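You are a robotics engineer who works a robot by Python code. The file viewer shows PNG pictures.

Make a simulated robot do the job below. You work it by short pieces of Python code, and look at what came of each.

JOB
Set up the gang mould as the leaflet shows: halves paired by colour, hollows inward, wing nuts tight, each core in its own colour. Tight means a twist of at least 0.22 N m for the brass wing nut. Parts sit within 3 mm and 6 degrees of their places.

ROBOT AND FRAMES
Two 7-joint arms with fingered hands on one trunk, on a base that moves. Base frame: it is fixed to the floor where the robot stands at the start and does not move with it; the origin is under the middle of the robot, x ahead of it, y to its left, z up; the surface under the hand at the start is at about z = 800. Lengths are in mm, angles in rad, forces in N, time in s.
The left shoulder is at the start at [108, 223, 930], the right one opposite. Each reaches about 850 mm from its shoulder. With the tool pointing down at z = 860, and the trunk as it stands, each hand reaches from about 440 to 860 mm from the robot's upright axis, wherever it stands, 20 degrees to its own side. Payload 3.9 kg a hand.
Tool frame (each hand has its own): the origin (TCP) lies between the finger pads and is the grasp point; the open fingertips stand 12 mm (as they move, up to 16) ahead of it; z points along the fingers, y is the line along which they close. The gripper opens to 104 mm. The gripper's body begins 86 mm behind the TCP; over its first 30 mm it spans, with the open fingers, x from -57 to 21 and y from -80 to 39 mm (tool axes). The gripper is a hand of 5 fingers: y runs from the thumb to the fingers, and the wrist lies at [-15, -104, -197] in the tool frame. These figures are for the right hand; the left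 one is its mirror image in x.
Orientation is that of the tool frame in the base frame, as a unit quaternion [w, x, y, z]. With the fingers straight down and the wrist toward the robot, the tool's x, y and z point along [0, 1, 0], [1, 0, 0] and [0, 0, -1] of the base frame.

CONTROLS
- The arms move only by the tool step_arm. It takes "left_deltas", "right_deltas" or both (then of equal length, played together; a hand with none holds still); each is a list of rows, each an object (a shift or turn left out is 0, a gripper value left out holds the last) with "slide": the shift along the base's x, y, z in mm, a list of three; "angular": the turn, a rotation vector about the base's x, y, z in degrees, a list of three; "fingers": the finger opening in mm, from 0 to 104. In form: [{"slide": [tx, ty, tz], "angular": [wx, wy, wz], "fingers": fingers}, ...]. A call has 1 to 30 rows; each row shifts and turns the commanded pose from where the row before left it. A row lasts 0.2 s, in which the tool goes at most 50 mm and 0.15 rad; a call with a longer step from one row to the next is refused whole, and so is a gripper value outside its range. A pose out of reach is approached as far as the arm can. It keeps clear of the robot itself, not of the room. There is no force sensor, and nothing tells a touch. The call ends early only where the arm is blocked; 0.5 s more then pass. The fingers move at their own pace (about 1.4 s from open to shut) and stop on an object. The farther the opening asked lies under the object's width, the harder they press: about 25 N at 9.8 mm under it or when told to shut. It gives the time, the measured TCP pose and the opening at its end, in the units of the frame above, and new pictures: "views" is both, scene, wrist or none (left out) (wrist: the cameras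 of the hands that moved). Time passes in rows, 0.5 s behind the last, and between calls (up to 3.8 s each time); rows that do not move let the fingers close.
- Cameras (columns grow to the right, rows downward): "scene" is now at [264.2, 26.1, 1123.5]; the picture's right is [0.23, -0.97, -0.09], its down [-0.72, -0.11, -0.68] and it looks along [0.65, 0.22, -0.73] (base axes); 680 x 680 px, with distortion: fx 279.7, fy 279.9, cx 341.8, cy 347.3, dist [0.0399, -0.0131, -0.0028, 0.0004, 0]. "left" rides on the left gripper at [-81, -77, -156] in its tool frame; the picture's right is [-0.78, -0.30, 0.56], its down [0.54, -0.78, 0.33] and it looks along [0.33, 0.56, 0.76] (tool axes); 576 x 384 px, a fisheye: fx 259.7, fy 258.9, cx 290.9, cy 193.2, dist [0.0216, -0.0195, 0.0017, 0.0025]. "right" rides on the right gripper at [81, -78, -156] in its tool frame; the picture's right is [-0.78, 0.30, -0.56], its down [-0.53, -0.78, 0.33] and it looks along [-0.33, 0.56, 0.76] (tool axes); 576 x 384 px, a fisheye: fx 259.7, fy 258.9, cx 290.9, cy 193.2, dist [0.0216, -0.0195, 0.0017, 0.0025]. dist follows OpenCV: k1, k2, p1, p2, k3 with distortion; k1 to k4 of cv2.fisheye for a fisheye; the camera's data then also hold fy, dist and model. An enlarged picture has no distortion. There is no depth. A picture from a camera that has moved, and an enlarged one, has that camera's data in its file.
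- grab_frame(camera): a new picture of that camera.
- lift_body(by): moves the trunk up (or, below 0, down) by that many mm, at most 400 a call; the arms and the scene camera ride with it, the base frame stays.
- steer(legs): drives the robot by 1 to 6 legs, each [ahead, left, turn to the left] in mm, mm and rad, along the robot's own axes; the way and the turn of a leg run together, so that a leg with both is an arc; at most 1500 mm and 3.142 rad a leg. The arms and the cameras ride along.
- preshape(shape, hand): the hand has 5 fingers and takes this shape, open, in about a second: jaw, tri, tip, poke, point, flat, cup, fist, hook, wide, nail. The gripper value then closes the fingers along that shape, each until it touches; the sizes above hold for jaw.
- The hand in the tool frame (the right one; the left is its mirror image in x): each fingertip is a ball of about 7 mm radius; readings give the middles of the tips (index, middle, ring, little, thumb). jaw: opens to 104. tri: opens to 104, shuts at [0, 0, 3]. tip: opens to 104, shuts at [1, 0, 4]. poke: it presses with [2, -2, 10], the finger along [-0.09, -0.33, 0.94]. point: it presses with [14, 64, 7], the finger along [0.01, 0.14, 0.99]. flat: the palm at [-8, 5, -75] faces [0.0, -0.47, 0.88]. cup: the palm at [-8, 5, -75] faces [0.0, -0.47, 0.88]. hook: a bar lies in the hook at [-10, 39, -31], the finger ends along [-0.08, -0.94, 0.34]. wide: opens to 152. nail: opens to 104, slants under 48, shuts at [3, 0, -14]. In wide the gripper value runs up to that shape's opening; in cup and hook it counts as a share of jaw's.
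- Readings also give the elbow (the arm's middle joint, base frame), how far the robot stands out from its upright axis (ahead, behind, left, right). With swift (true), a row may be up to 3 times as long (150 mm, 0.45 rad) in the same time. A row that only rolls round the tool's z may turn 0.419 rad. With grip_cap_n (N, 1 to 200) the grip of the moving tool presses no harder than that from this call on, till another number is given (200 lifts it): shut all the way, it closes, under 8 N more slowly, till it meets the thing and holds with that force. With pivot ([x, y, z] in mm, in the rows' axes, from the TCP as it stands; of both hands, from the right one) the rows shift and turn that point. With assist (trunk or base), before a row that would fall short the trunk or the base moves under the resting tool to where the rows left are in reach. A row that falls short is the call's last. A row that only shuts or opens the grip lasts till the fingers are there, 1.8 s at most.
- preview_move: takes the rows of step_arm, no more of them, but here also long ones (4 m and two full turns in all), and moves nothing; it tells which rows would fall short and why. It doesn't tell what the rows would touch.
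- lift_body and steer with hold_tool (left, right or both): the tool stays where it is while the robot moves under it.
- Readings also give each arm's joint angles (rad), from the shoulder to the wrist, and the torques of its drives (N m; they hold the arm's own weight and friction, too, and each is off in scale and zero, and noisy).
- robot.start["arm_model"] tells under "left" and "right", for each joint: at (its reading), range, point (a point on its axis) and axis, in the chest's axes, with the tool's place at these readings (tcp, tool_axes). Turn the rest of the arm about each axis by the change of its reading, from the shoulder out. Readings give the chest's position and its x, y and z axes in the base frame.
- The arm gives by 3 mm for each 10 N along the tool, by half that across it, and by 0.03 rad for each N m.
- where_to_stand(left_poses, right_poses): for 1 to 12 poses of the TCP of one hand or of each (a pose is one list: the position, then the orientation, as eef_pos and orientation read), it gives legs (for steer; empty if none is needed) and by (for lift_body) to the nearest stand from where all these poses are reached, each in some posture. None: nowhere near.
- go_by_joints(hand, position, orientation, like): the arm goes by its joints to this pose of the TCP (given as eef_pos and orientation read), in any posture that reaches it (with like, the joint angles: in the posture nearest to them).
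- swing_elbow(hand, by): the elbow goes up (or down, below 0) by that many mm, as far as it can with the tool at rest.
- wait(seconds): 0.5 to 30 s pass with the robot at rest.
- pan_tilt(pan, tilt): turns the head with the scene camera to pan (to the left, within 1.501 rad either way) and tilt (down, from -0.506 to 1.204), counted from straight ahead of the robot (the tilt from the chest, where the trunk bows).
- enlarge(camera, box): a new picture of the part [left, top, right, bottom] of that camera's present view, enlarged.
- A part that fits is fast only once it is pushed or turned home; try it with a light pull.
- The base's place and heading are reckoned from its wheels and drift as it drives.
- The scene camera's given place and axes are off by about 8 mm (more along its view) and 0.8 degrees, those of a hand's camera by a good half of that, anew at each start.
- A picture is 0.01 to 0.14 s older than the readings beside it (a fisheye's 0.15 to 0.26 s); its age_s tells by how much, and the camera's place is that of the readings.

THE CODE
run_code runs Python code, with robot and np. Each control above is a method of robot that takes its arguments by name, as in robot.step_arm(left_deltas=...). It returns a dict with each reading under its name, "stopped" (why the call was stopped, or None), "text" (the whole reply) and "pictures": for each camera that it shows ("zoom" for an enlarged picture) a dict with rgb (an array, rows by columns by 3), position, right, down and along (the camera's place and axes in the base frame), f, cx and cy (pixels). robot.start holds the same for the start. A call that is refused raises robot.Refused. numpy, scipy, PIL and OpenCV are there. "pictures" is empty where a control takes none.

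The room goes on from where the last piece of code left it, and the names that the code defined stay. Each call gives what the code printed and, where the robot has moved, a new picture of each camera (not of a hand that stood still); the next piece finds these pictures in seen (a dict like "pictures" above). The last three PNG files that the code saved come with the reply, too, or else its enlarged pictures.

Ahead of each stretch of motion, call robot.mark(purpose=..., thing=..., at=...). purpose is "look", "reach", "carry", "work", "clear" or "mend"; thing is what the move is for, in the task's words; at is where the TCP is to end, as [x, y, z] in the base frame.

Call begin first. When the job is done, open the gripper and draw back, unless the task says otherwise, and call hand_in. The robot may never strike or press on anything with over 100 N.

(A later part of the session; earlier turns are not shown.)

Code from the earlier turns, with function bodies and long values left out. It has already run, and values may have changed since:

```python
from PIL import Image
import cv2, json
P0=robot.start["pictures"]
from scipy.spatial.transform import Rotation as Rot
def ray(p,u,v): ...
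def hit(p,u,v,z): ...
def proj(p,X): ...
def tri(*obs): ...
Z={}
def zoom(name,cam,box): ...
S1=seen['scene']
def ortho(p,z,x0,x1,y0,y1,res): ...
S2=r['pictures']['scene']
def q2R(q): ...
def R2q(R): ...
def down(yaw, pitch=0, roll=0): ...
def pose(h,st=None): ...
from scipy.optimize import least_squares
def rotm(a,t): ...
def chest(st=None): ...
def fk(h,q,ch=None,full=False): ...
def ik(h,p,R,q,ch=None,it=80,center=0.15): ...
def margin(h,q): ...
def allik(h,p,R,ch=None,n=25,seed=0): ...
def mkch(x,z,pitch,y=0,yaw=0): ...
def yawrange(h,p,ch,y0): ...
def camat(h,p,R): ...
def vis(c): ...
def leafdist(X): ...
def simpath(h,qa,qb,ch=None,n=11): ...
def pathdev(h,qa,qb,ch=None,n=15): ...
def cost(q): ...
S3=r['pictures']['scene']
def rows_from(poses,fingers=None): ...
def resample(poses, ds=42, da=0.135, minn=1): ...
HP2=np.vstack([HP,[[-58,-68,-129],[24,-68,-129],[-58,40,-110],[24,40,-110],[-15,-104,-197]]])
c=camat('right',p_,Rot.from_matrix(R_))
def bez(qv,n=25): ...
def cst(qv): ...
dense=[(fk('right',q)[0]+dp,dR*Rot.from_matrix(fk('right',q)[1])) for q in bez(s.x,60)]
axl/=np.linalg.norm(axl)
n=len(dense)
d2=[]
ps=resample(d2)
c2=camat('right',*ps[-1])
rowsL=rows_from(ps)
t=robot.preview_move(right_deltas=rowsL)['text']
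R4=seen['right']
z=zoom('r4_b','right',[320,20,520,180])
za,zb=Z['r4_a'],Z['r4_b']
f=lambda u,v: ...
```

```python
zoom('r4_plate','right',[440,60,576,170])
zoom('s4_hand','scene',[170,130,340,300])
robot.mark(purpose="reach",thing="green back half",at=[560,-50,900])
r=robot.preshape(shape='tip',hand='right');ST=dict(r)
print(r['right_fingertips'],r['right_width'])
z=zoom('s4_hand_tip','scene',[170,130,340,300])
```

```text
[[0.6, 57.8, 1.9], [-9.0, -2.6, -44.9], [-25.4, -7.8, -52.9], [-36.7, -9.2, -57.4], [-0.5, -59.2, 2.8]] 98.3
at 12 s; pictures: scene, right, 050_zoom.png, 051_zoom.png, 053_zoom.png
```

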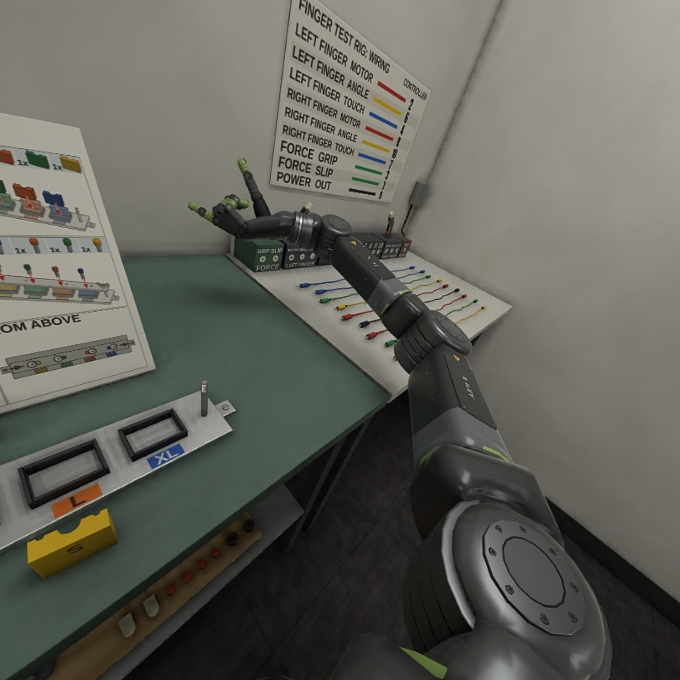

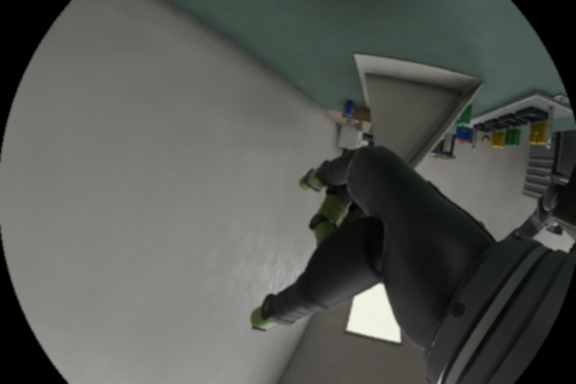

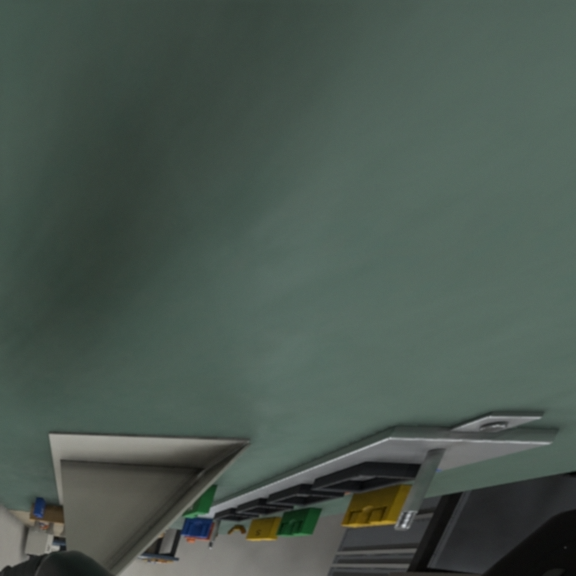

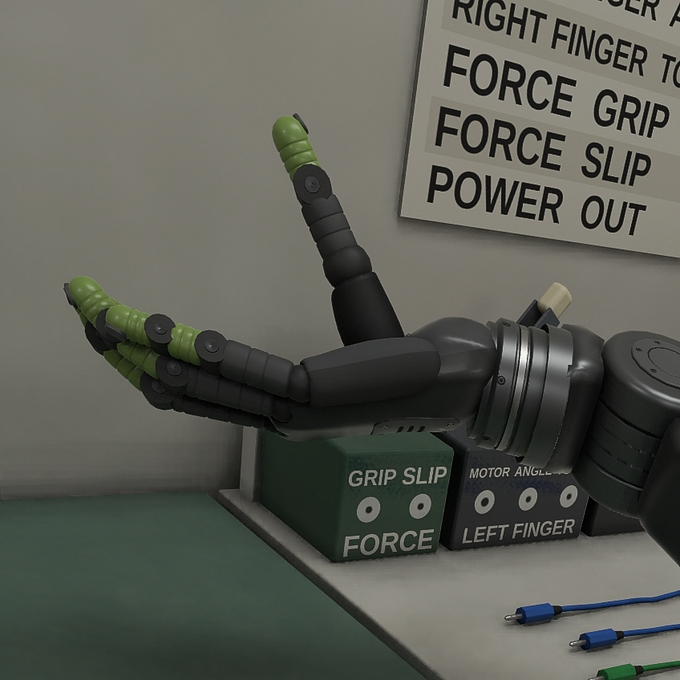

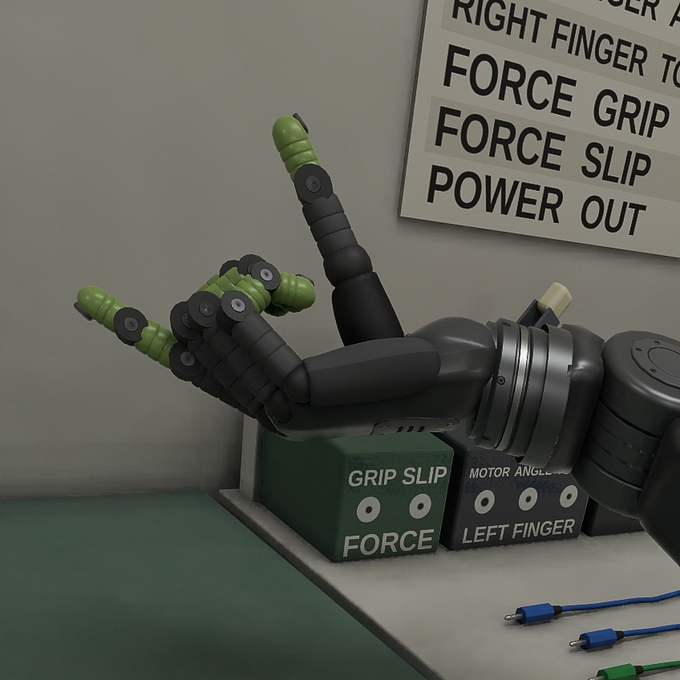

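```python
qa=np.array(ST['right_joint angles'])
pg=np.array([530,-60,930.]);Rg=down(82)
qb,e,a=ik('right',pg,Rg,np.array([1.87,0.72,-1.14,1.97,1.8,-1.31,-0.17]));print(qb,e)
simpath('right',qa,qb);print(pathdev('right',qa,qb))
for p in ([480,-300,980],[500,-200,960],[560,-400,1000]):
  for yaw,pit in ((82,0),(50,-20),(30,-40)):
    q,e,a=ik('right',np.array(p,float),down(yaw,pit),qb);print(p,yaw,pit,q,np.round(pathdev('right',qa,q)))
```

```text
[ 2.05  0.57 -1.12  1.59  1.92 -1.47 -0.31] 2.0495186137532011e-13
0.0 [ 710. -446. 1017.] elbow [ 252. -519.  924.] wrist [ 541. -588.  984.] leaf 120.0 minz 921.0
0.1 [ 739. -432. 1074.] elbow [ 269. -509.  926.] wrist [ 561. -545.  998.] leaf 99.0 minz 956.0
0.2 [ 763. -423. 1109.] elbow [ 286. -499.  929.] wrist [ 577. -502. 1013.] leaf 87.0 minz 962.0
0.3 [ 786. -409. 1120.] elbow [ 302. -488.  933.] wrist [ 588. -457. 1028.] leaf 91.0 minz 967.0
0.4 [ 805. -382. 1109.] elbow [ 317. -476.  937.] wrist [ 594. -413. 1044.] leaf 84.0 minz 973.0
0.5 [ 815. -335. 1080.] elbow [ 331. -463.  942.] wrist [ 594. -368. 1060.] leaf 71.0 minz 982.0
0.6 [ 805. -271. 1042.] elbow [ 345. -449.  948.] wrist [ 590. -325. 1075.] leaf 48.0 minz 995.0
0.7 [ 770. -199. 1003.] elbow [ 357. -435.  954.] wrist [ 582. -282. 1090.] leaf 12.0 minz 967.0
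0.8 [ 708. -131.  968.] elbow [ 369. -419.  961.] wrist [ 568. -241. 1104.] leaf 11.0 minz 937.0
0.9 [624. -82. 943.] elbow [ 379. -403.  968.] wrist [ 551. -202. 1116.] leaf 4.0 minz 921.0
1.0 [530. -60. 930.] elbow [ 388. -386.  976.] wrist [ 530. -166. 1127.] leaf 69.0 minz 920.0
(np.float64(166.6001377083378), np.float64(3.917131015129949), np.float64(919.0331806691044), np.float64(691.5351078090207))
[480, -300, 980] 82 0 [ 2.2   1.08 -1.14  1.53  2.21 -1.79 -0.68] [159.  41. 921. 641.]
[480, -300, 980] 50 -20 [ 1.62  1.35 -0.51  1.89  2.02 -1.34 -0.22] [148.  88. 921. 547.]
[480, -300, 980] 30 -40 [ 1.82  1.76 -0.96  2.25  1.85 -0.6   0.06] [143. 120. 921. 451.]
[500, -200, 960] 82 0 [ 2.11  0.9  -1.09  1.63  2.11 -1.63 -0.49] [132.   7. 921. 631.]
[500, -200, 960] 50 -20 [ 1.77  1.16 -0.74  2.03  1.8  -1.22  0.06] [122.  27. 921. 525.]
[500, -200, 960] 30 -40 [ 1.64  1.42 -0.78  2.4   1.2  -0.78  0.7 ] [111.  89. 909. 439.]
[560, -400, 1000] 82 0 [ 2.37  0.86 -1.37  0.79  2.11 -2.01 -1.16] [226. 106. 921. 682.]
[560, -400, 1000] 50 -20 [ 1.91  1.18 -0.76  1.31  1.99 -1.55 -0.57] [205. 120. 921. 591.]
[560, -400, 1000] 30 -40 [ 1.58  1.57 -0.73  1.75  2.11 -0.78 -0.4 ] [167. 120. 921. 454.]
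at 12 s; pictures: none, as the robot has not moved
```

```python
pv=np.array([480,-350,975.]);Rv=down(42,-25)
qv,e,a=ik('right',pv,Rv,np.array([1.6,1.4,-0.65,1.9,1.95,-1.1,-0.2]));print(qv,e,np.round(pathdev('right',qa,qv)))
if pathdev('right',qa,qv)[1]>95:
    robot.mark(purpose="reach",thing="green back half",at=[530,-60,930])
    r=robot.go_by_joints(hand='right',position=list(map(float,pv)),orientation=R2q(Rv),like=list(map(float,qv)));ST=dict(r)
    print(r['text'])
```

```text
[ 1.62  1.6  -0.67  1.89  2.16 -1.11 -0.35] 1.797546735911271e-13 [167. 120. 921. 541.]
time_s: 16.0
left_eef_pos: [429.8, 279.2, 1082.0]
left_orientation: [0.0, 0.706, 0.708, -0.001]
left_width: 103.8
left_shape: jaw
left_fingertips: [[-5.9, 57.5, 3.1], [10.3, 58.8, 3.9], [27.5, 59.9, -0.3], [43.3, 56.8, -18.6], [-0.5, -58.9, 2.6]]
left_joint angles: [0.377, 2.246, 0.78, 1.826, 2.1, -1.477, 0.677]
left_joint torques: [6.29, 11.03, 5.84, -4.65, -0.5, 0.47, -0.01]
left_elbow: [115.1, 468.7, 1146.3]
right_eef_pos: [479.4, -350.0, 974.8]
right_orientation: [0.089, 0.398, 0.891, 0.199]
right_width: 98.2
right_shape: tip
right_fingertips: [[0.6, 57.8, 1.9], [-9.3, -3.0, -47.1], [-24.9, -6.6, -54.2], [-35.7, -7.4, -61.4], [0.1, -59.4, 1.5]]
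right_joint angles: [1.763, 1.604, -0.806, 1.901, 2.157, -1.108, -0.344]
right_joint torques: [5.67, 2.02, 6.07, -0.62, 0.28, 1.29, 0.05]
right_elbow: [111.6, -550.3, 943.2]
trunk travel left (down, up): [-75.0, 316.0]
robot x, y, heading: [0.8, 0.1, 0.002]
stands out: [532.0, 452.0, 549.0, 612.0]
chest position: [71.3, -0.5, 943.7]
chest axes: [[0.9389, 0.0002, -0.3443], [0.0, 1.0, 0.0007], [0.3443, -0.0006, 0.9389]]
head pan, tilt: [-0.998, 0.45]
at 16 s; pictures: scene, right
```

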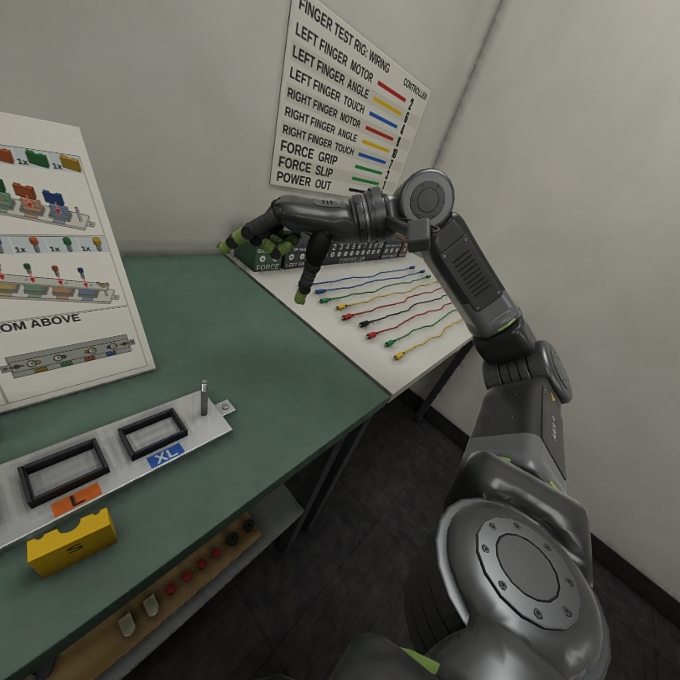

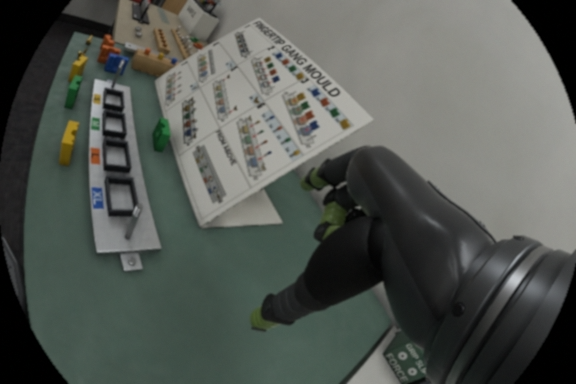

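```python
R5=seen['right']
zoom('r5_plate','right',[60,60,200,280]);zoom('r5_leaf','right',[150,20,380,230]);zoom('r5_near','right',[70,160,180,280])
robot.mark(purpose="reach",thing="green back half",at=[530,-60,930])
r=robot.lift_body(by=200,hold_tool='both');ST=dict(r);print(r['text'])
r=robot.pan_tilt(pan=0.1,tilt=0.85);ST=dict(r)
S6=r['pictures']['scene'];print(S6['position'],S6['along'])
```

```text
time_s: 19.4
left_eef_pos: [427.6, 278.9, 1082.4]
left_orientation: [0.0, 0.706, 0.708, -0.001]
left_width: 103.8
left_shape: jaw
left_fingertips: [[-5.9, 57.5, 3.1], [10.3, 58.8, 3.9], [27.5, 59.9, -0.3], [43.3, 56.8, -18.6], [-0.5, -58.9, 2.6]]
left_joint angles: [-0.232, 2.192, 0.447, 2.168, 1.573, -0.904, 1.011]
left_joint torques: [9.5, 10.77, 7.9, -3.54, -0.44, 0.3, -0.05]
left_elbow: [94.6, 486.7, 1346.2]
right_eef_pos: [479.2, -350.2, 974.7]
right_orientation: [0.087, 0.398, 0.892, 0.199]
right_width: 98.2
right_shape: tip
right_fingertips: [[0.6, 57.8, 1.9], [-9.3, -3.0, -47.1], [-24.9, -6.6, -54.2], [-35.7, -7.4, -61.4], [0.1, -59.4, 1.5]]
right_joint angles: [1.248, 1.503, -1.33, 1.803, 2.304, -0.552, -0.92]
right_joint torques: [8.04, 5.94, 7.62, 1.11, 0.23, 0.72, 0.07]
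right_elbow: [64.6, -548.4, 1150.0]
trunk travel left (down, up): [-276.0, 115.0]
robot x, y, heading: [0.8, 0.1, 0.002]
stands out: [531.0, 382.0, 564.0, 610.0]
chest position: [-14.7, -0.8, 1159.8]
chest axes: [[0.9987, 0.0, -0.0505], [0.0, 1.0, 0.0007], [0.0505, -0.0007, 0.9987]]
head pan, tilt: [-0.998, 0.45]
[  99.4    7.6 1355.2] [ 0.62  0.07 -0.78]
at 21 s; pictures: scene, 057_zoom.png, 058_zoom.png, 059_zoom.png
```

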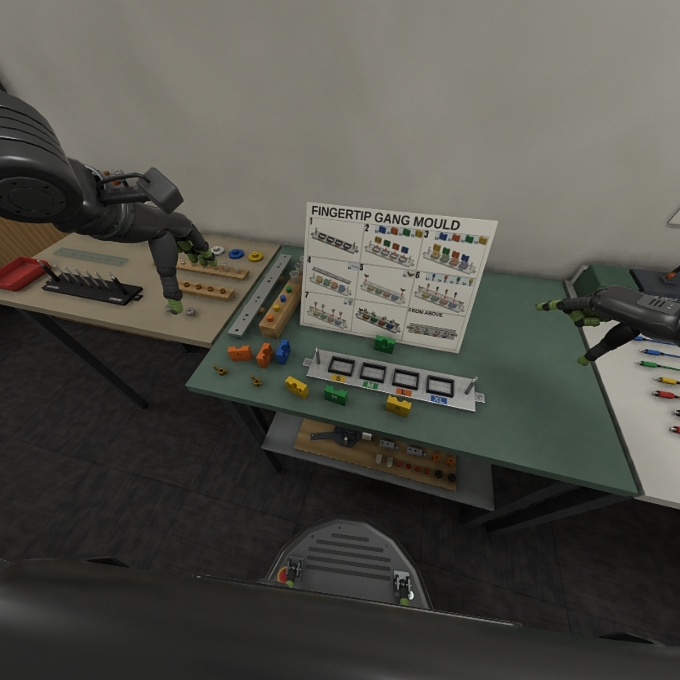

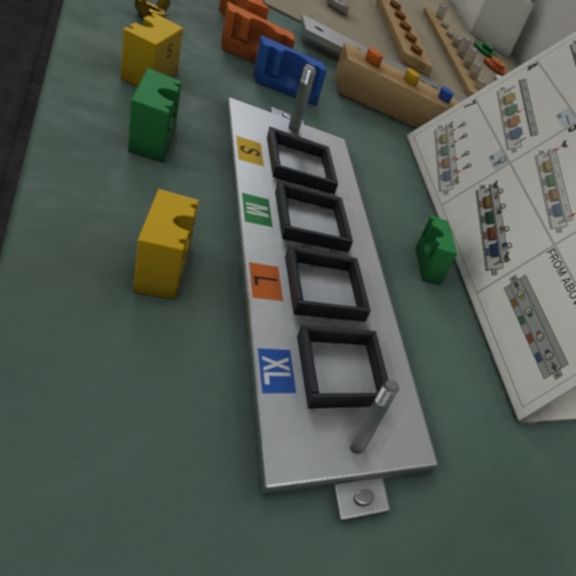

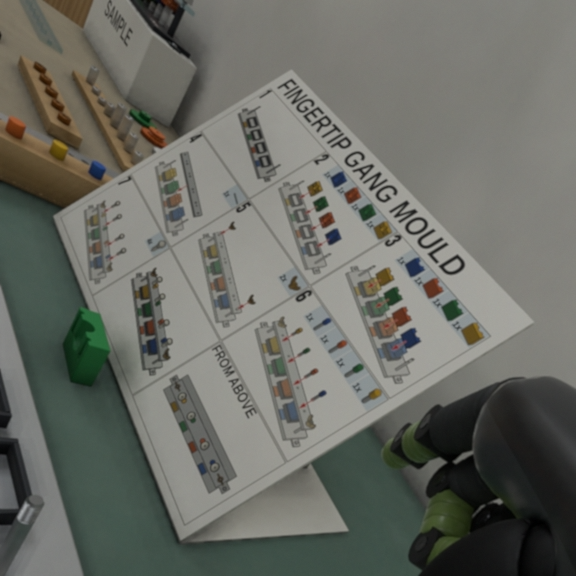

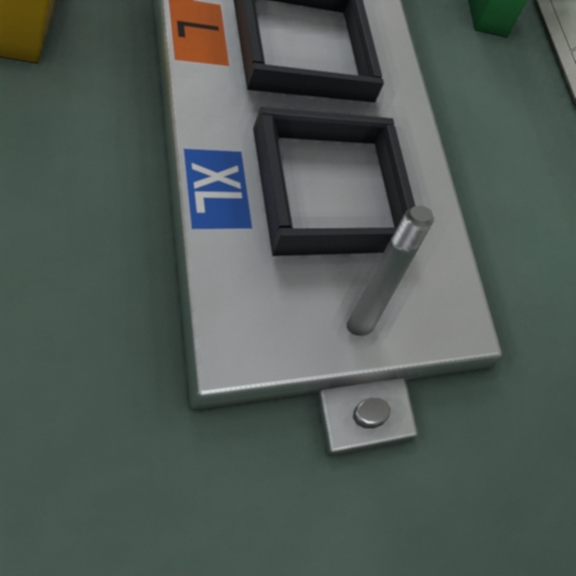

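```python
zoom('s6_left','scene',[205,310,320,425]);zoom('s6_pl1','scene',[295,325,410,440]);zoom('s6_pl2','scene',[380,330,495,445]);zoom('s6_rack','scene',[215,235,330,350])
zoom('s6_leaf','scene',[290,180,510,400])
print('shelf FL',tri((P0['scene'],265,496),(S1,107,532),(S2,403,500),(S6,262,447)))
print('shelf FR',tri((S1,443,474),(S3,305,513),(S6,494,510)))
print('base front',tri((P0['scene'],355,620),(S6,343,519)),hit(S6,343,519,200),hit(S6,343,519,300))
print('table FL',tri((P0['scene'],130,404),(S2,333,376),(S6,187,386)),'FR',tri((S1,627,412),(S3,391,397),(S6,636,493)))
zoom('s6_base','scene',[230,420,510,680])
zoom('l6_left','left',[320,170,500,310]);
```

```text
shelf FL (array([420.67, 339.39, 335.28]), [4.2, 8.1, 4.0, 4.3])
shelf FR (array([ 301.86, -452.83,  314.24]), [1.6, 2.3, 3.1])
base front (array([239.69,  45.39, 266.39]), [22.7, 22.7]) [242.69  24.23 200.  ] [230.29  22.79 300.  ]
table FL (array([392.95, 392.58, 805.72]), [3.4, 4.4, 3.9]) FR (array([ 264.62, -500.11,  789.83]), [1.2, 1.5, 1.5])
at 21 s; pictures: 067_zoom.png, 068_zoom.png, 069_zoom.png
```

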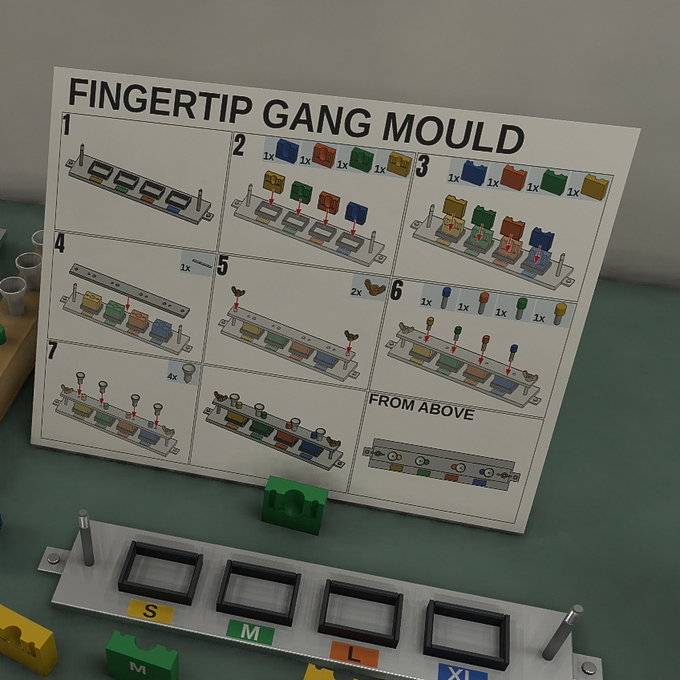

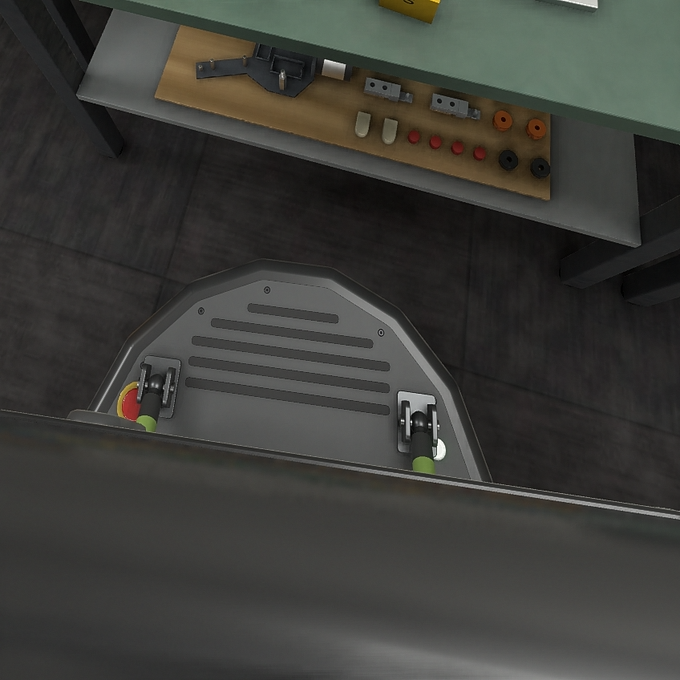

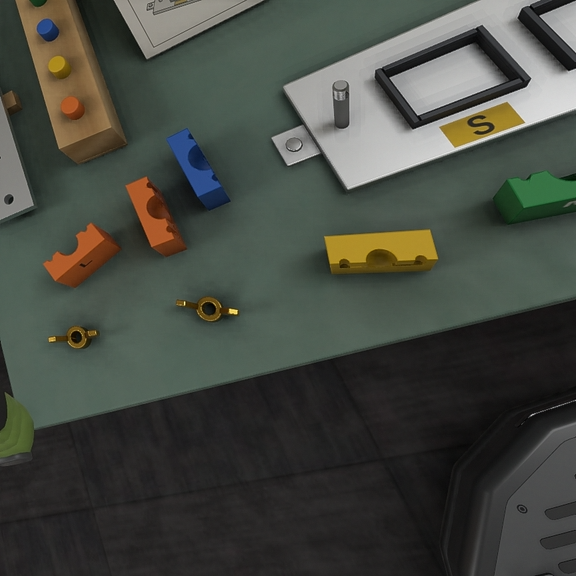

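```python
CAL={c:np.zeros(6) for c in ('scene','left','right')}   # mount offsets: rotvec (cam axes), shift
PN={}  # per-pose corrections
def camof(name):
    if name in CAMOF: return CAMOF[name]
CAMOF={}
for k in Z:
    if k[0]=='s' or k in('b','c','d','e','f'):CAMOF[k]='scene'
    elif k[0]=='l' or k=='a':CAMOF[k]='left'
    else:CAMOF[k]='right'
for k in Z: Z[k]['cam']=CAMOF[k]
for nm,p,c in [('S0',P0['scene'],'scene'),('L0',P0['left'],'left'),('R0',P0['right'],'right'),('S1',S1,'scene'),('S2',S2,'scene'),('S3',S3,'scene'),('S6',S6,'scene'),('R4',R4,'right'),('R5',R5,'right')]:
    Z[nm]=dict(p);Z[nm]['cam']=c
def zoom(name,cam,box):
    r=robot.enlarge(camera=cam,box=[int(round(b)) for b in box]); Z[name]=dict(r['pictures']['zoom']);Z[name]['cam']=cam; return Z[name]
def pid(p): return (p['cam'],)+tuple(np.round(p['position'],1))+tuple(np.round(p['along'],3))
def nomR(p): return Rot.from_matrix(np.array([p['right'],p['down'],p['along']]).T)
def cal(p,x=None,pn=None):
    if isinstance(p,str):p=Z[p]
    x=CAL[p['cam']] if x is None else x
    pn=PN.get(pid(p),np.zeros(6)) if pn is None else pn
    Rn=nomR(p);R=(Rn*Rot.from_rotvec(x[:3]+pn[:3])).as_matrix()
    o=dict(p);o['position']=np.array(p['position'])+Rn.apply(x[3:]+pn[3:]);o['right'],o['down'],o['along']=R.T
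    return o
def patch(p,C,u,v,w,h,res,gray=True):
    a=(np.arange(w)-(w-1)/2)*res;b=(np.arange(h)-(h-1)/2)*res;A,B=np.meshgrid(a,b)
    X=C+A.reshape(-1,1)*u+B.reshape(-1,1)*v
    if (((X-p['position'])@p['along'])<20).any(): return None
    uv=proj(p,X).astype(np.float32);H,W=p['rgb'].shape[:2]
    if gray and (uv.min()<1 or uv[:,0].max()>W-2 or uv[:,1].max()>H-2): return None
    im=p['rgb'].astype(np.float32).mean(2) if gray else p['rgb']
    return cv2.remap(im,uv[:,0].reshape(h,w),uv[:,1].reshape(h,w),cv2.INTER_CUBIC)
def match(ref,p,C,u,v,w,h,res,s):
    big=patch(p,C,u,v,w+2*s,h+2*s,res)
    if big is None:return None
    m=cv2.matchTemplate(cv2.GaussianBlur(big,(0,0),1.2),cv2.GaussianBlur(ref,(0,0),1.2),cv2.TM_CCOEFF_NORMED)
    j,i=np.unravel_index(m.argmax(),m.shape)
    if min(i,j)==0 or max(i,j)==2*s:return None
    di=(m[j,i-1]-m[j,i+1])/(2*(m[j,i-1]-2*m[j,i]+m[j,i+1]));dj=(m[j-1,i]-m[j+1,i])/(2*(m[j-1,i]-2*m[j,i]+m[j+1,i]))
    return proj(p,C+(i+di-s)*res*u+(j+dj-s)*res*v)[0],float(m[j,i])
# first: rough manual points
MAN={'postL':[('s_mid',122,108),('r_plate',162,96),('l_plate',255,464),('b',16,54),('r5_plate',309,69),('l6_left',341,85),('s6_leaf',83,514),('s2_x',0,0)],
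'screwL':[('s_mid',74,197),('r_plate',114,118),('l_plate',237,487),('b',16,121),('s2_parts',636,389),('l6_left',294,144),('s_left',609,311),('s6_leaf',54,558)],
'postR':[('b',601,17),('s3_plate',443,214),('r5_near',420,215),('s6_leaf',578,608),('r4_plate',404,527),('c',150,599)],
'screwR':[('b',610,72),('s3_plate',529,319),('r5_near',372,412),('s6_leaf',589,667),('r4_plate',494,427)],
'leafBL':[('s_rack',535,501),('a',388,442),('r_left',385,415),('s6_leaf',31,443),('r5_leaf',53,217),('l6_left',149,57)],
'leafTL':[('l_plate',93,301),('r_left',490,231),('s6_leaf',54,67),('r5_leaf',291,70)],
'leafBR':[('s_right',473,119),('l_plate',487,295),('r_plate',555,311),('s6_leaf',525,532),('r5_leaf',181,540),('s3_plate',239,157),('r4_plate',249,441)],
'leafTR':[('s6_leaf',641,128),('r5_leaf',534,322),('s3_leaf',215,36)]}
MAN={k:[o for o in v if o[0] in Z] for k,v in MAN.items()}
def normpt(p,u,v):
    o,d=ray(p,u,v);return np.array([d@np.array(p['right']),d@np.array(p['down']),d@np.array(p['along'])])
from scipy.sparse import lil_matrix
def bundle(OBS,sp=0.4,sr=0.001,verbose=True):
    # OBS: key-> list of (pic,u,v,sigma_px)
    keys=[k for k in OBS if len({pid(Z[o[0]]) for o in OBS[k]})>=2]
    X0=np.array([tri(*[(cal(o[0]),o[1],o[2]) for o in OBS[k]])[0] for k in keys])
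    pids=sorted({pid(Z[o[0]]) for k in keys for o in OBS[k]});cams=['scene','left','right']
    ik_,ip,ic,D,W,RN,TN,NM=[],[],[],[],[],[],[],[]
    for i,k in enumerate(keys):
        for o in OBS[k]:
            p=Z[o[0]];ik_.append(i);ip.append(pids.index(pid(p)));ic.append(cams.index(p['cam']));d=normpt(p,o[1],o[2]);D.append(d/np.linalg.norm(d))
            W.append(p['f']/(o[3] if len(o)>3 else 1.5));RN.append(nomR(p).as_matrix());TN.append(p['position']);NM.append(o[0])
    ik_,ip,ic,D,W,RN,TN=map(np.array,(ik_,ip,ic,D,W,RN,TN));npd=len(pids)
    B1=np.cross(D,[0,1,0]);B1/=np.linalg.norm(B1,axis=1)[:,None];B2=np.cross(D,B1)
    sc=np.array([1e-3]*3+[1]*3)
    def un(x): return x[:18].reshape(3,6)*sc,x[18:18+6*npd].reshape(-1,6)*sc,x[18+6*npd:].reshape(-1,3)
    def fun(x):
        c,pn,X=un(x);t=c[ic]+pn[ip]
        l=np.einsum('nji,nj->ni',RN,X[ik_]-TN)-t[:,3:];l=Rot.from_rotvec(-t[:,:3]).apply(l);l/=np.linalg.norm(l,axis=1)[:,None]
        r=np.stack([(l*B1).sum(1)*W,(l*B2).sum(1)*W],1)
        n=np.linalg.norm(r,axis=1)+1e-9;r=r*(np.sqrt(4*np.log1p(n*n/4))/n)[:,None]
        pr=c/np.array([[.012]*3+[7]*3,[.007]*3+[4]*3,[.007]*3+[4]*3])
        return np.r_[r.ravel(),pr.ravel(),(pn/np.array([sr]*3+[sp]*3)).ravel()]
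    x0=np.r_[np.concatenate([CAL[c]/sc for c in cams]),np.concatenate([PN.get(p,np.zeros(6))/sc for p in pids]),X0.ravel()]
    n=len(D);S=lil_matrix((2*n+18+6*npd,len(x0)),dtype=int)
    for j in range(n):
        S[2*j:2*j+2,6*ic[j]:6*ic[j]+6]=1;S[2*j:2*j+2,18+6*ip[j]:24+6*ip[j]]=1;S[2*j:2*j+2,18+6*npd+3*ik_[j]:21+6*npd+3*ik_[j]]=1
    for j in range(18+6*npd):S[2*n+j,j]=1
    from scipy.optimize._numdiff import approx_derivative,group_columns
    S=S.tocsr();g=group_columns(S);x=x0
    for it in range(25):
        J=approx_derivative(fun,x,method='2-point',abs_step=1e-4,sparsity=(S,g));f0=fun(x);Hs=(J.T@J).toarray()
        dx=-np.linalg.solve(Hs+1e-6*np.eye(len(x)),J.T@f0);a=1
        while a>0.01 and (fun(x+a*dx)**2).sum()>(f0**2).sum():a/=2
        x=x+a*dx
        if np.abs(a*dx).max()<0.005:break
    c,pn,X=un(x);sd=np.sqrt(np.diag(np.linalg.inv(Hs)))
    for i,cn in enumerate(cams):
        CAL[cn]=c[i]
        if verbose:print(cn,'rot mrad',c[i,:3]*1e3,'shift',c[i,3:],'sd',sd[6*i:6*i+6])
    for i,p in enumerate(pids):
        PN[p]=pn[i]
        if verbose>1:print('  ',p[0],np.array(p[1:4]),pn[i]/sc)
    r=fun(x)[:2*n].reshape(-1,2)
    if verbose:print('n',n,'rms',np.sqrt((r**2).mean()),{nm:round(float(np.sqrt((r[np.array(NM)==nm]**2).mean())),1) for nm in sorted(set(NM))})
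    return dict(zip(keys,X))
PT=bundle(MAN,verbose=2)
for k,v in PT.items():print(k,v)
```

```text
scene rot mrad [ 12.7  -11.99  -3.94] shift [  5.57   0.42 -12.25] sd [2.73 2.9  1.75 1.44 1.75 0.87]
left rot mrad [-2.57 -1.84  1.45] shift [-0.43  0.66 -0.42] sd [5.14 5.19 5.2  2.65 2.49 2.72]
right rot mrad [-1.23 -0.93  5.1 ] shift [ 1.08 -1.04 -1.29] sd [4.11 3.88 3.04 2.19 1.41 1.21]
   left [ 350.   197.2 1239.5] [ 0.09 -0.11 -0.1  -0.03 -0.05 -0.  ]
   left [ 352.   199.1 1237. ] [ 0.06 -0.08  0.04 -0.02 -0.02  0.  ]
   left [ 352.5  199.  1236.9] [-0.2   0.15  0.1   0.05  0.07 -0.01]
   right [ 285.8   12.2 1212.1] [ 0.03 -0.02  0.15  0.01 -0.03 -0.04]
   right [ 323.7 -380.8 1084.3] [-0.07 -0.09 -0.07 -0.03  0.01  0.05]
   right [ 640.8 -608.6  945.3] [ 0.02  0.09  0.02  0.03  0.   -0.03]
   scene [  99.4    7.6 1355.2] [-0.02 -0.35  0.04 -0.08  0.   -0.02]
   scene [ 224.9  -84.1 1140.6] [ 0.02  0.12 -0.01  0.03  0.01  0.01]
   scene [ 236.1   77.3 1136.4] [-0.08  0.22 -0.    0.07  0.02 -0.05]
   scene [ 253.6  -32.4 1114. ] [ 0.23 -0.02  0.05  0.01 -0.11 -0.04]
   scene [ 264.2   26.1 1123.5] [-0.06 -0.06 -0.11 -0.01  0.07  0.06]
n 46 rms 0.3375527817079196 {'a': 0.4, 'b': 0.3, 'c': 0.1, 'l6_left': 0.4, 'l_plate': 0.3, 'r4_plate': 0.4, 'r5_leaf': 0.3, 'r5_near': 0.2, 'r5_plate': 0.0, 'r_left': 0.4, 'r_plate': 0.4, 's2_parts': 0.2, 's3_leaf': 0.2, 's3_plate': 0.3, 's6_leaf': 0.3, 's_left': 0.3, 's_mid': 0.4, 's_rack': 0.5, 's_right': 0.6}
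postL [485.7  108.63 871.59]
screwL [489.4  138.32 807.06]
postR [ 437.23 -232.35  872.45]
screwR [ 432.86 -262.25  806.79]
leafBL [612.59 182.18 805.5 ]
leafTL [ 762.2   160.96 1065.22]
leafBR [ 553.81 -234.5   805.7 ]
leafTR [ 701.44 -255.9  1066.95]
at 21 s; pictures: none, as the robot has not moved
```

```python
def leafframe():
    o=PT['leafBL'];u=PT['leafBR']-o+PT['leafTR']-PT['leafTL'];u/=np.linalg.norm(u);v=PT['leafBL']-PT['leafTL']+PT['leafBR']-PT['leafTR'];v-=u*(u@v);v/=np.linalg.norm(v);return o,u,v
LO,LU,LV=leafframe()
refp=cal('s6_leaf')
big=patch(refp,LO+LU*210-LV*150,LU,LV,800,560,0.5)
pts=cv2.goodFeaturesToTrack(cv2.GaussianBlur(big,(0,0),2.5),60,0.03,50,blockSize=21)[:,0]
LP=[LO+LU*(210+(x-399.5)*0.5)+LV*(-150+(y-279.5)*0.5) for x,y in pts if 25<x<775 and 25<y<530]
FE={f'lf{i}':(C,LU,LV,56,56,0.5,'s6_leaf') for i,C in enumerate(LP) if not (abs((C-LO)@LU-235)<55 and -(C-LO)@LV<50)}
AV=PT['screwL']-PT['screwR'];AV[2]=0;AV/=np.linalg.norm(AV);NV=np.array([AV[1],-AV[0],0]);print(AV,np.degrees(np.arctan2(NV[1],NV[0])))
for nm,pic,uv in [('S','s_mid',(246,312)),('M','s_mid',(452,375)),('L','s_right',(166,332)),('XL','s_right',(412,407))]:
    FE['lab'+nm]=(hit(cal(pic),*uv,808),-AV,-NV,130,76,0.25,pic)
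REF={k:patch(cal(f[6]),*f[:6]) for k,f in FE.items()}
def automatch(names,OBS,thr=0.85,s=12):
    for nm in names:
        p=cal(nm)
        for k,(C,u,v,w,h,res,_) in FE.items():
            d=C-p['position'];dist=np.linalg.norm(d)
            if abs(d@np.cross(u,v))/dist<0.3 or d@np.cross(u,v)<0 or dist/p['f']>1.6:continue
            m=match(REF[k],p,C,u,v,w,h,res,int(s*0.5/res))
            OBS[k]=[o for o in OBS.get(k,[]) if o[0]!=nm]
            if m and m[1]>thr: OBS[k].append((nm,m[0][0],m[0][1],0.7))
OBS={k:list(v) for k,v in MAN.items()}
automatch(list(Z),OBS)
PT.update(bundle(OBS,verbose=2))
for k,v in PT.items():
    if not k.startswith('lf'):print(k,v)
```

```text
[0.14 0.99 0.  ] -8.034713363115134
scene rot mrad [ 13.24 -11.71  -4.75] shift [  5.45   1.2  -11.94] sd [1.56 1.91 1.27 0.67 1.21 0.66]
left rot mrad [-1.96 -1.86  3.41] shift [-0.25  0.74 -0.52] sd [4.87 4.96 4.53 2.34 2.41 2.15]
right rot mrad [-0.09  1.39  4.34] shift [-0.5  -0.61 -1.21] sd [2.9  2.7  1.73 1.63 1.12 0.8 ]
   left [ 350.   197.2 1239.5] [ 0.06 -0.17 -0.1  -0.05 -0.04  0.02]
   left [ 352.   199.1 1237. ] [-0.03  0.02  0.12  0.02  0.02  0.  ]
   left [ 352.5  199.  1236.9] [-0.07  0.11  0.04  0.03  0.02 -0.02]
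   right [ 285.8   12.2 1212.1] [ 0.24  0.48  0.3   0.2  -0.07 -0.15]
   right [ 323.7 -380.8 1084.3] [-0.25 -0.6  -0.28 -0.25  0.05  0.18]
   right [ 640.8 -608.6  945.3] [ 0.    0.15  0.07  0.05  0.02 -0.04]
   scene [  99.4    7.6 1355.2] [-0.07 -0.52  0.12 -0.17  0.03 -0.14]
   scene [ 224.9  -84.1 1140.6] [ 0.17  0.04 -0.06 -0.03 -0.03  0.07]
   scene [ 236.1   77.3 1136.4] [-0.07  0.27 -0.07  0.1   0.   -0.05]
   scene [ 253.6  -32.4 1114. ] [ 0.04  0.13  0.13  0.08 -0.03 -0.02]
   scene [ 264.2   26.1 1123.5] [ 0.02 -0.   -0.15  0.04  0.03  0.11]
n 209 rms 0.2344454778672243 {'R5': 0.5, 'S0': 0.3, 'S1': 0.3, 'S2': 0.1, 'S3': 0.2, 'a': 0.3, 'b': 0.3, 'c': 0.1, 'l6_left': 0.4, 'l_plate': 0.3, 'l_rack': 0.1, 'r4_plate': 0.5, 'r5_leaf': 0.1, 'r5_near': 0.3, 'r5_plate': 0.1, 'r_left': 0.3, 'r_plate': 0.4, 's2_parts': 0.3, 's2_shelf': 0.2, 's3_leaf': 0.1, 's3_plate': 0.4, 's6_leaf': 0.1, 's6_pl1': 0.2, 's6_pl2': 0.1, 's6_rack': 0.1, 's_left': 0.3, 's_mid': 0.4, 's_rack': 0.4, 's_right': 0.3}
postL [485.51 108.66 870.9 ]
screwL [489.37 138.32 806.34]
postR [ 436.71 -232.23  872.  ]
screwR [ 432.38 -262.11  806.51]
leafBL [612.41 182.09 805.04]
leafTL [ 761.16  161.09 1065.01]
leafBR [ 553.44 -234.39  805.38]
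leafTR [ 700.93 -255.36 1066.38]
labS [444.98  55.5  811.1 ]
labM [434.32 -19.49 810.68]
labL [423.71 -95.27 810.72]
labXL [ 412.72 -170.55  810.68]
at 21 s; pictures: none, as the robot has not moved
```

```python
PC=(PT['postL']+PT['postR'])/2;PC[2]=0
AV=PT['screwL']-PT['screwR']+PT['postL']-PT['postR'];AV[2]=0;AV/=np.linalg.norm(AV);NV=np.array([AV[1],-AV[0],0]);YAW=np.degrees(np.arctan2(NV[1],NV[0]))
def W(n,a,z): return PC+NV*n+AV*a+np.array([0,0,z])
def L(X): X=np.array(X)-PC; return np.array([X@NV,X@AV,X[2]])
def T(*obs):
    X,e=tri(*[(cal(o[0]),o[1],o[2]) for o in obs]);return X,e
def crop(nm,box,s=4,fn=None):
    im=Z[nm]['rgb'] if isinstance(nm,str) else nm
    im=Image.fromarray(im).crop(box);im=im.resize((im.width*s,im.height*s),Image.BICUBIC)
    if fn: im.save(fn)
    return np.array(im)
def gam(im,g=0.6): return (255*(im/255.)**g).astype(np.uint8)
Image.fromarray(gam(crop('s3_plate',(70,300,390,560),3))).save('o1.png')
Image.fromarray(gam(crop('r5_near',(240,95,440,265),5))).save('o2.png')
Image.fromarray(gam(crop('s_right',(290,220,540,410),4))).save('o3.png')
print(PC,YAW)
```

```text
[461.11 -61.79   0.  ] -8.122007064629676
at 21 s; pictures: o1.png, o2.png, o3.png
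```

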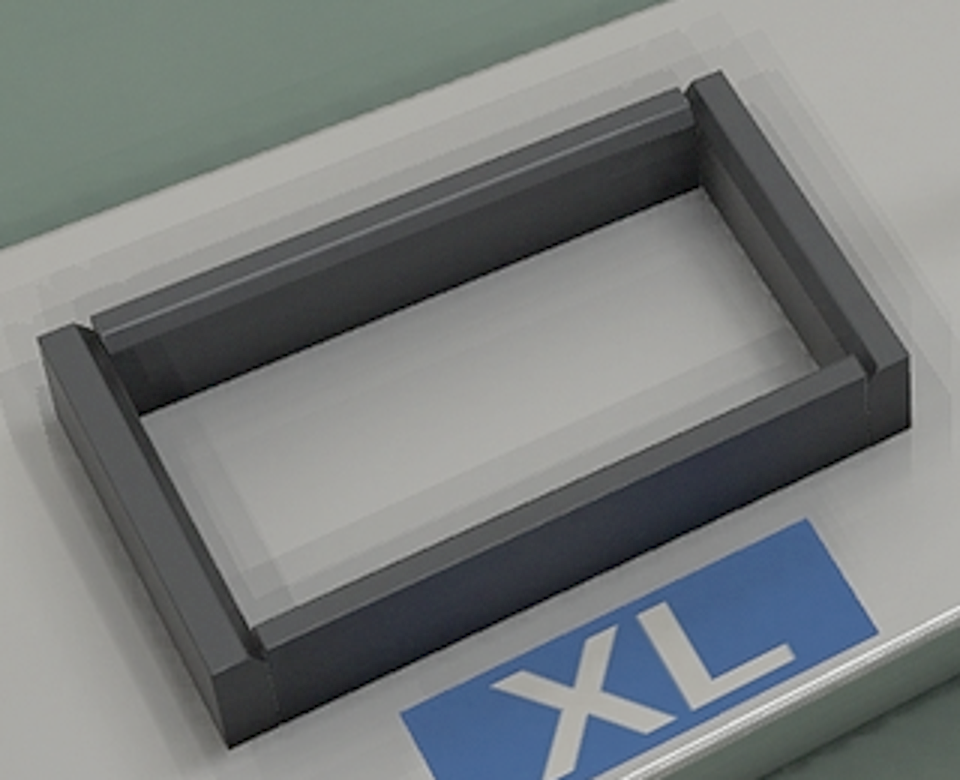

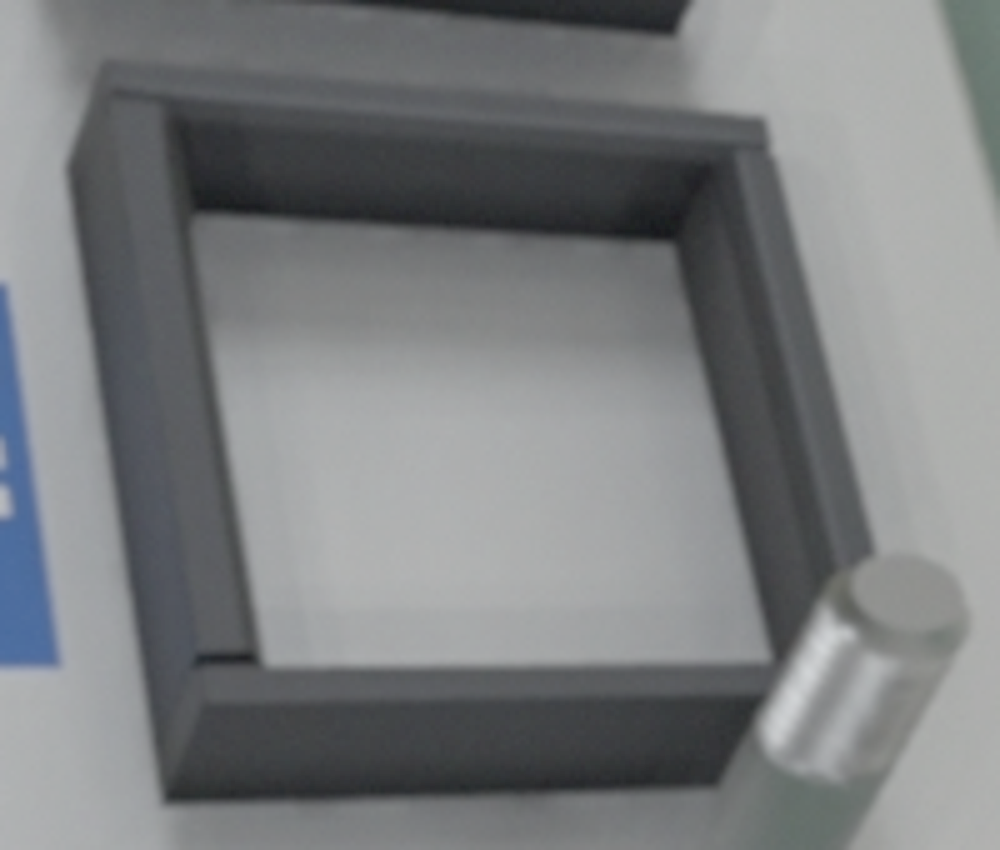

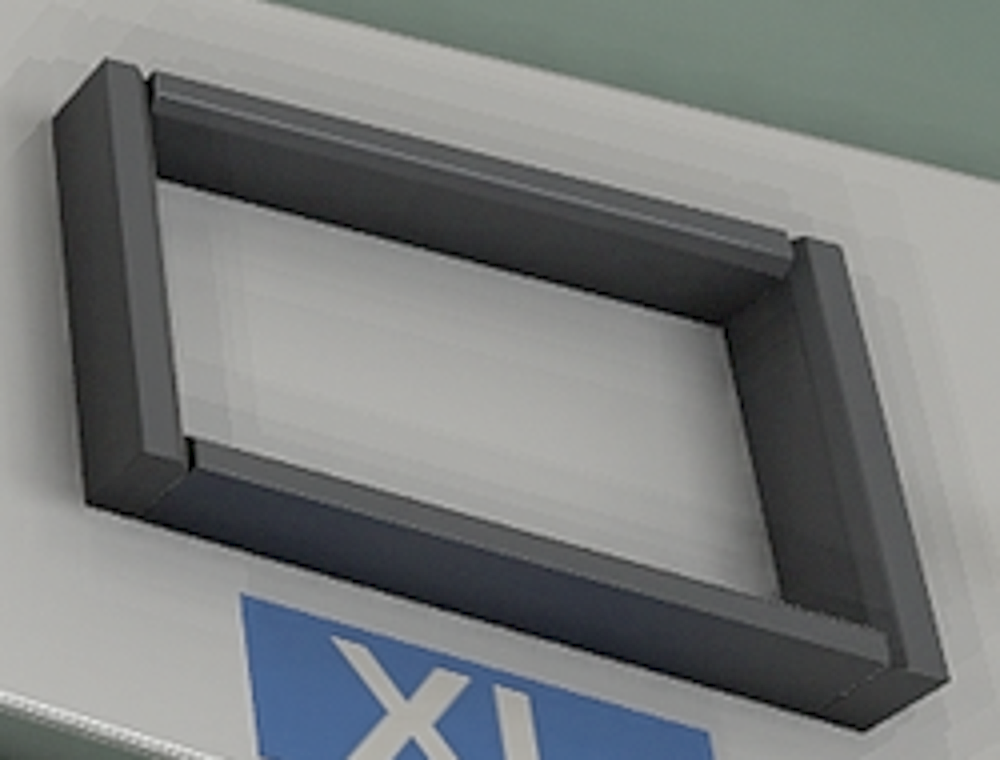

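```python
def cc(nm,box,s): return lambda u,v:(nm,box[0]+(u+.5)/s-.5,box[1]+(v+.5)/s-.5)
A=cc('s3_plate',(70,300),3);B=cc('r5_near',(240,95),5);C=cc('s_right',(290,220),4)
for nm,ob in [('FL bot',(A(230,748),B(68,168),C(86,502))),('FR bot',(A(910,427),B(163,802),C(863,731))),('FL top',(A(214,674),B(105,62),C(143,453))),('FR top',(A(908,354),B(205,703),C(949,681))),
  ('BL top',(A(39,339),B(765,118),C(106,58))),('BR top',(A(721,70),C(838,244))),('in BR bot',(A(700,188),C(725,325))),('in FL ch',(A(270,657),C(189,470))),('in FR ch',(A(866,380),C(888,668)))]:
    X,e=T(*ob);print(nm,L(X),e)
print('in BL bot',L(hit(cal('r5_near'),*B(678,240)[1:],810.7)),'in FL bot',L(hit(cal('r5_near'),*B(192,210)[1:],810.7)))
# halves: corners as (pic,u,v,(sx,sy,sz)); local x = toward hollow, y = left when facing hollow direction, z 0/1
def boxpts(par,dims,sg):
    sg=np.array(sg,float);c,s=np.cos(par[2]),np.sin(par[2]);lx=sg[:,0]*dims[0]/2;ly=sg[:,1]*dims[1]/2
    return np.stack([par[0]+c*lx-s*ly,par[1]+s*lx+c*ly,dims[3]+sg[:,2]*dims[2]],1)
HO={'orF':[('s2_parts',163,156,(-1,1,1)),('s2_parts',180,133,(1,1,1)),('s2_parts',284,155,(1,-1,1)),('s2_parts',270,179,(-1,-1,1)),('s2_parts',177,221,(-1,1,0)),('s2_parts',277,248,(-1,-1,0)),('l6_left',43,264,(1,1,1)),('l6_left',93,223,(1,-1,1)),('l6_left',73,287,(-1,1,0)),('l6_left',119,247,(-1,-1,0))],
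'orB':[('s2_parts',293,235,(-1,-1,1)),('s2_parts',326,255,(1,-1,1)),('s2_parts',378,169,(-1,1,1)),('s2_parts',411,185,(1,1,1)),('s2_parts',301,305,(-1,-1,0)),('s2_parts',332,326,(1,-1,0)),('s2_parts',412,255,(1,1,0)),('l6_left',126,185,(-1,1,1)),('l6_left',148,176,(1,1,1)),('l6_left',186,248,(1,-1,0))],
'blB':[('s2_parts',420,256,(-1,-1,1)),('s2_parts',459,277,(1,-1,1)),('s2_parts',503,182,(-1,1,1)),('s2_parts',542,199,(1,1,1)),('s2_parts',423,329,(-1,-1,0)),('s2_parts',460,350,(1,-1,0)),('s2_parts',536,273,(1,1,0)),('l6_left',166,137,(-1,1,1)),('l6_left',188,127,(1,1,1)),('l6_left',230,201,(1,-1,0))],
'yeB':[('s2_parts',417,453,(1,-1,1)),('s2_parts',464,431,(-1,-1,1)),('s2_parts',582,564,(-1,1,1)),('s2_parts',528,591,(1,1,1)),('s2_parts',525,656,(1,1,0)),('s2_parts',573,631,(-1,1,0)),('s2_parts',419,519,(1,-1,0)),('l6_left',324,235,(-1,-1,1)),('l6_left',430,229,(-1,1,1)),('l6_left',434,257,(1,1,1))],
'grF':[('s_mid',143,388,(-1,1,1)),('s_mid',167,351,(1,1,1)),('s_mid',298,410,(1,-1,1)),('s_mid',277,450,(-1,-1,1)),('s_mid',277,503,(-1,-1,0)),('s_mid',152,440,(-1,1,0)),('s2_shelf',376,171,(1,1,1)),('s2_shelf',523,294,(1,-1,1)),('s2_shelf',461,358,(-1,-1,0)),('r5_plate',129,151,(-1,-1,0)),('r5_plate',163,160,(1,-1,0))],
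'yeF':[('s_right',86,352,(1,1,1)),('s_right',249,423,(1,-1,1)),('s_right',243,473,(-1,-1,1)),('s_right',198,507,(-1,-1,0)),('s_right',48,435,(-1,1,0)),('r5_plate',135,291,(-1,-1,0)),('r5_plate',174,298,(1,-1,0)),('r5_plate',199,200,(1,1,1)),('r5_plate',159,190,(-1,1,1)),('b',358,204,(-1,1,0)),('b',437,205,(-1,-1,0))],
'grB':[('s_mid',491,63,(-1,-1,1)),('s_mid',614,93,(-1,1,1)),('s_mid',468,151,(1,-1,0)),('s_mid',584,184,(1,1,0)),('s6_leaf',267,474,(-1,-1,1)),('s6_leaf',328,484,(-1,1,1)),('s6_leaf',262,521,(1,-1,0)),('s6_leaf',319,535,(1,1,0)),('r5_near',476,30,(1,1,0)),('r5_near',508,36,(-1,1,0))]}
init={'orF':(500,310,-40),'orB':(490,250,-100),'blB':(510,205,-100),'yeB':(410,150,150),'grF':(400,55,-15),'yeF':(385,-85,-15),'grB':(560,-50,170)}
ks=list(HO)
def fh(x):
    r=[]
    for i,k in enumerate(ks):
        X=boxpts(x[4+3*i:7+3*i],x[:4],[o[3] for o in HO[k]])
        for o,P in zip(HO[k],X): r+=list(proj(cal(o[0]),P)[0]-o[1:3])
    return np.array(r)
x0=np.r_[16,48,32,800,np.concatenate([[*init[k][:2],np.radians(init[k][2])] for k in ks])]
s=least_squares(fh,x0,loss='soft_l1');print('dims',s.x[:4],'rms',np.sqrt((s.fun**2).mean()),np.abs(s.fun).max())
HV={k:s.x[4+3*i:7+3*i].copy() for i,k in enumerate(ks)}
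for k in ks:print(k,HV[k][:2],round(np.degrees(HV[k][2]),1),L([*HV[k][:2],0]))
```

```text
FL bot [-20.47 -85.72 810.66] [0.1, 0.0, 0.2]
FR bot [ -20.68 -142.41  810.89] [0.1, 0.0, 0.1]
FL top [-20.63 -85.73 822.08] [0.1, 0.1, 0.1]
FR top [ -20.64 -142.55  822.28] [0.1, 0.1, 0.0]
BL top [ 20.18 -85.75 822.23] [0.2, 0.1, 0.1]
BR top [  20.62 -142.72  821.87] [0.1, 0.1]
in BR bot [  15.54 -138.15  812.06] [0.3, 0.3]
in FL ch [-20.2  -89.82 820.41] [0.1, 0.1]
in FR ch [ -21.26 -138.28  822.5 ] [0.1, 0.1]
in BL bot [ 16.83 -89.02 810.7 ] in FL bot [-13.75 -89.11 810.7 ]
dims [ 15.62  47.94  39.15 801.21] rms 1.2125145189651925 5.272015949506226
orF [487.21 302.38] 12.0 [-25.61 364.2    0.  ]
orB [486.3  240.71] -97.1 [-17.8  303.02   0.  ]
blB [501.72 198.56] -95.4 [  3.42 263.47   0.  ]
yeB [404.99 143.63] 155.6 [-84.57 195.43   0.  ]
grF [394.84  54.91] -15.3 [-82.09 106.16   0.  ]
yeF [381.66 -79.96] -15.9 [-76.08 -29.22   0.  ]
grB [550.66 -48.8 ] 168.3 [86.81 25.51  0.  ]
at 21 s; pictures: none, as the robot has not moved
```

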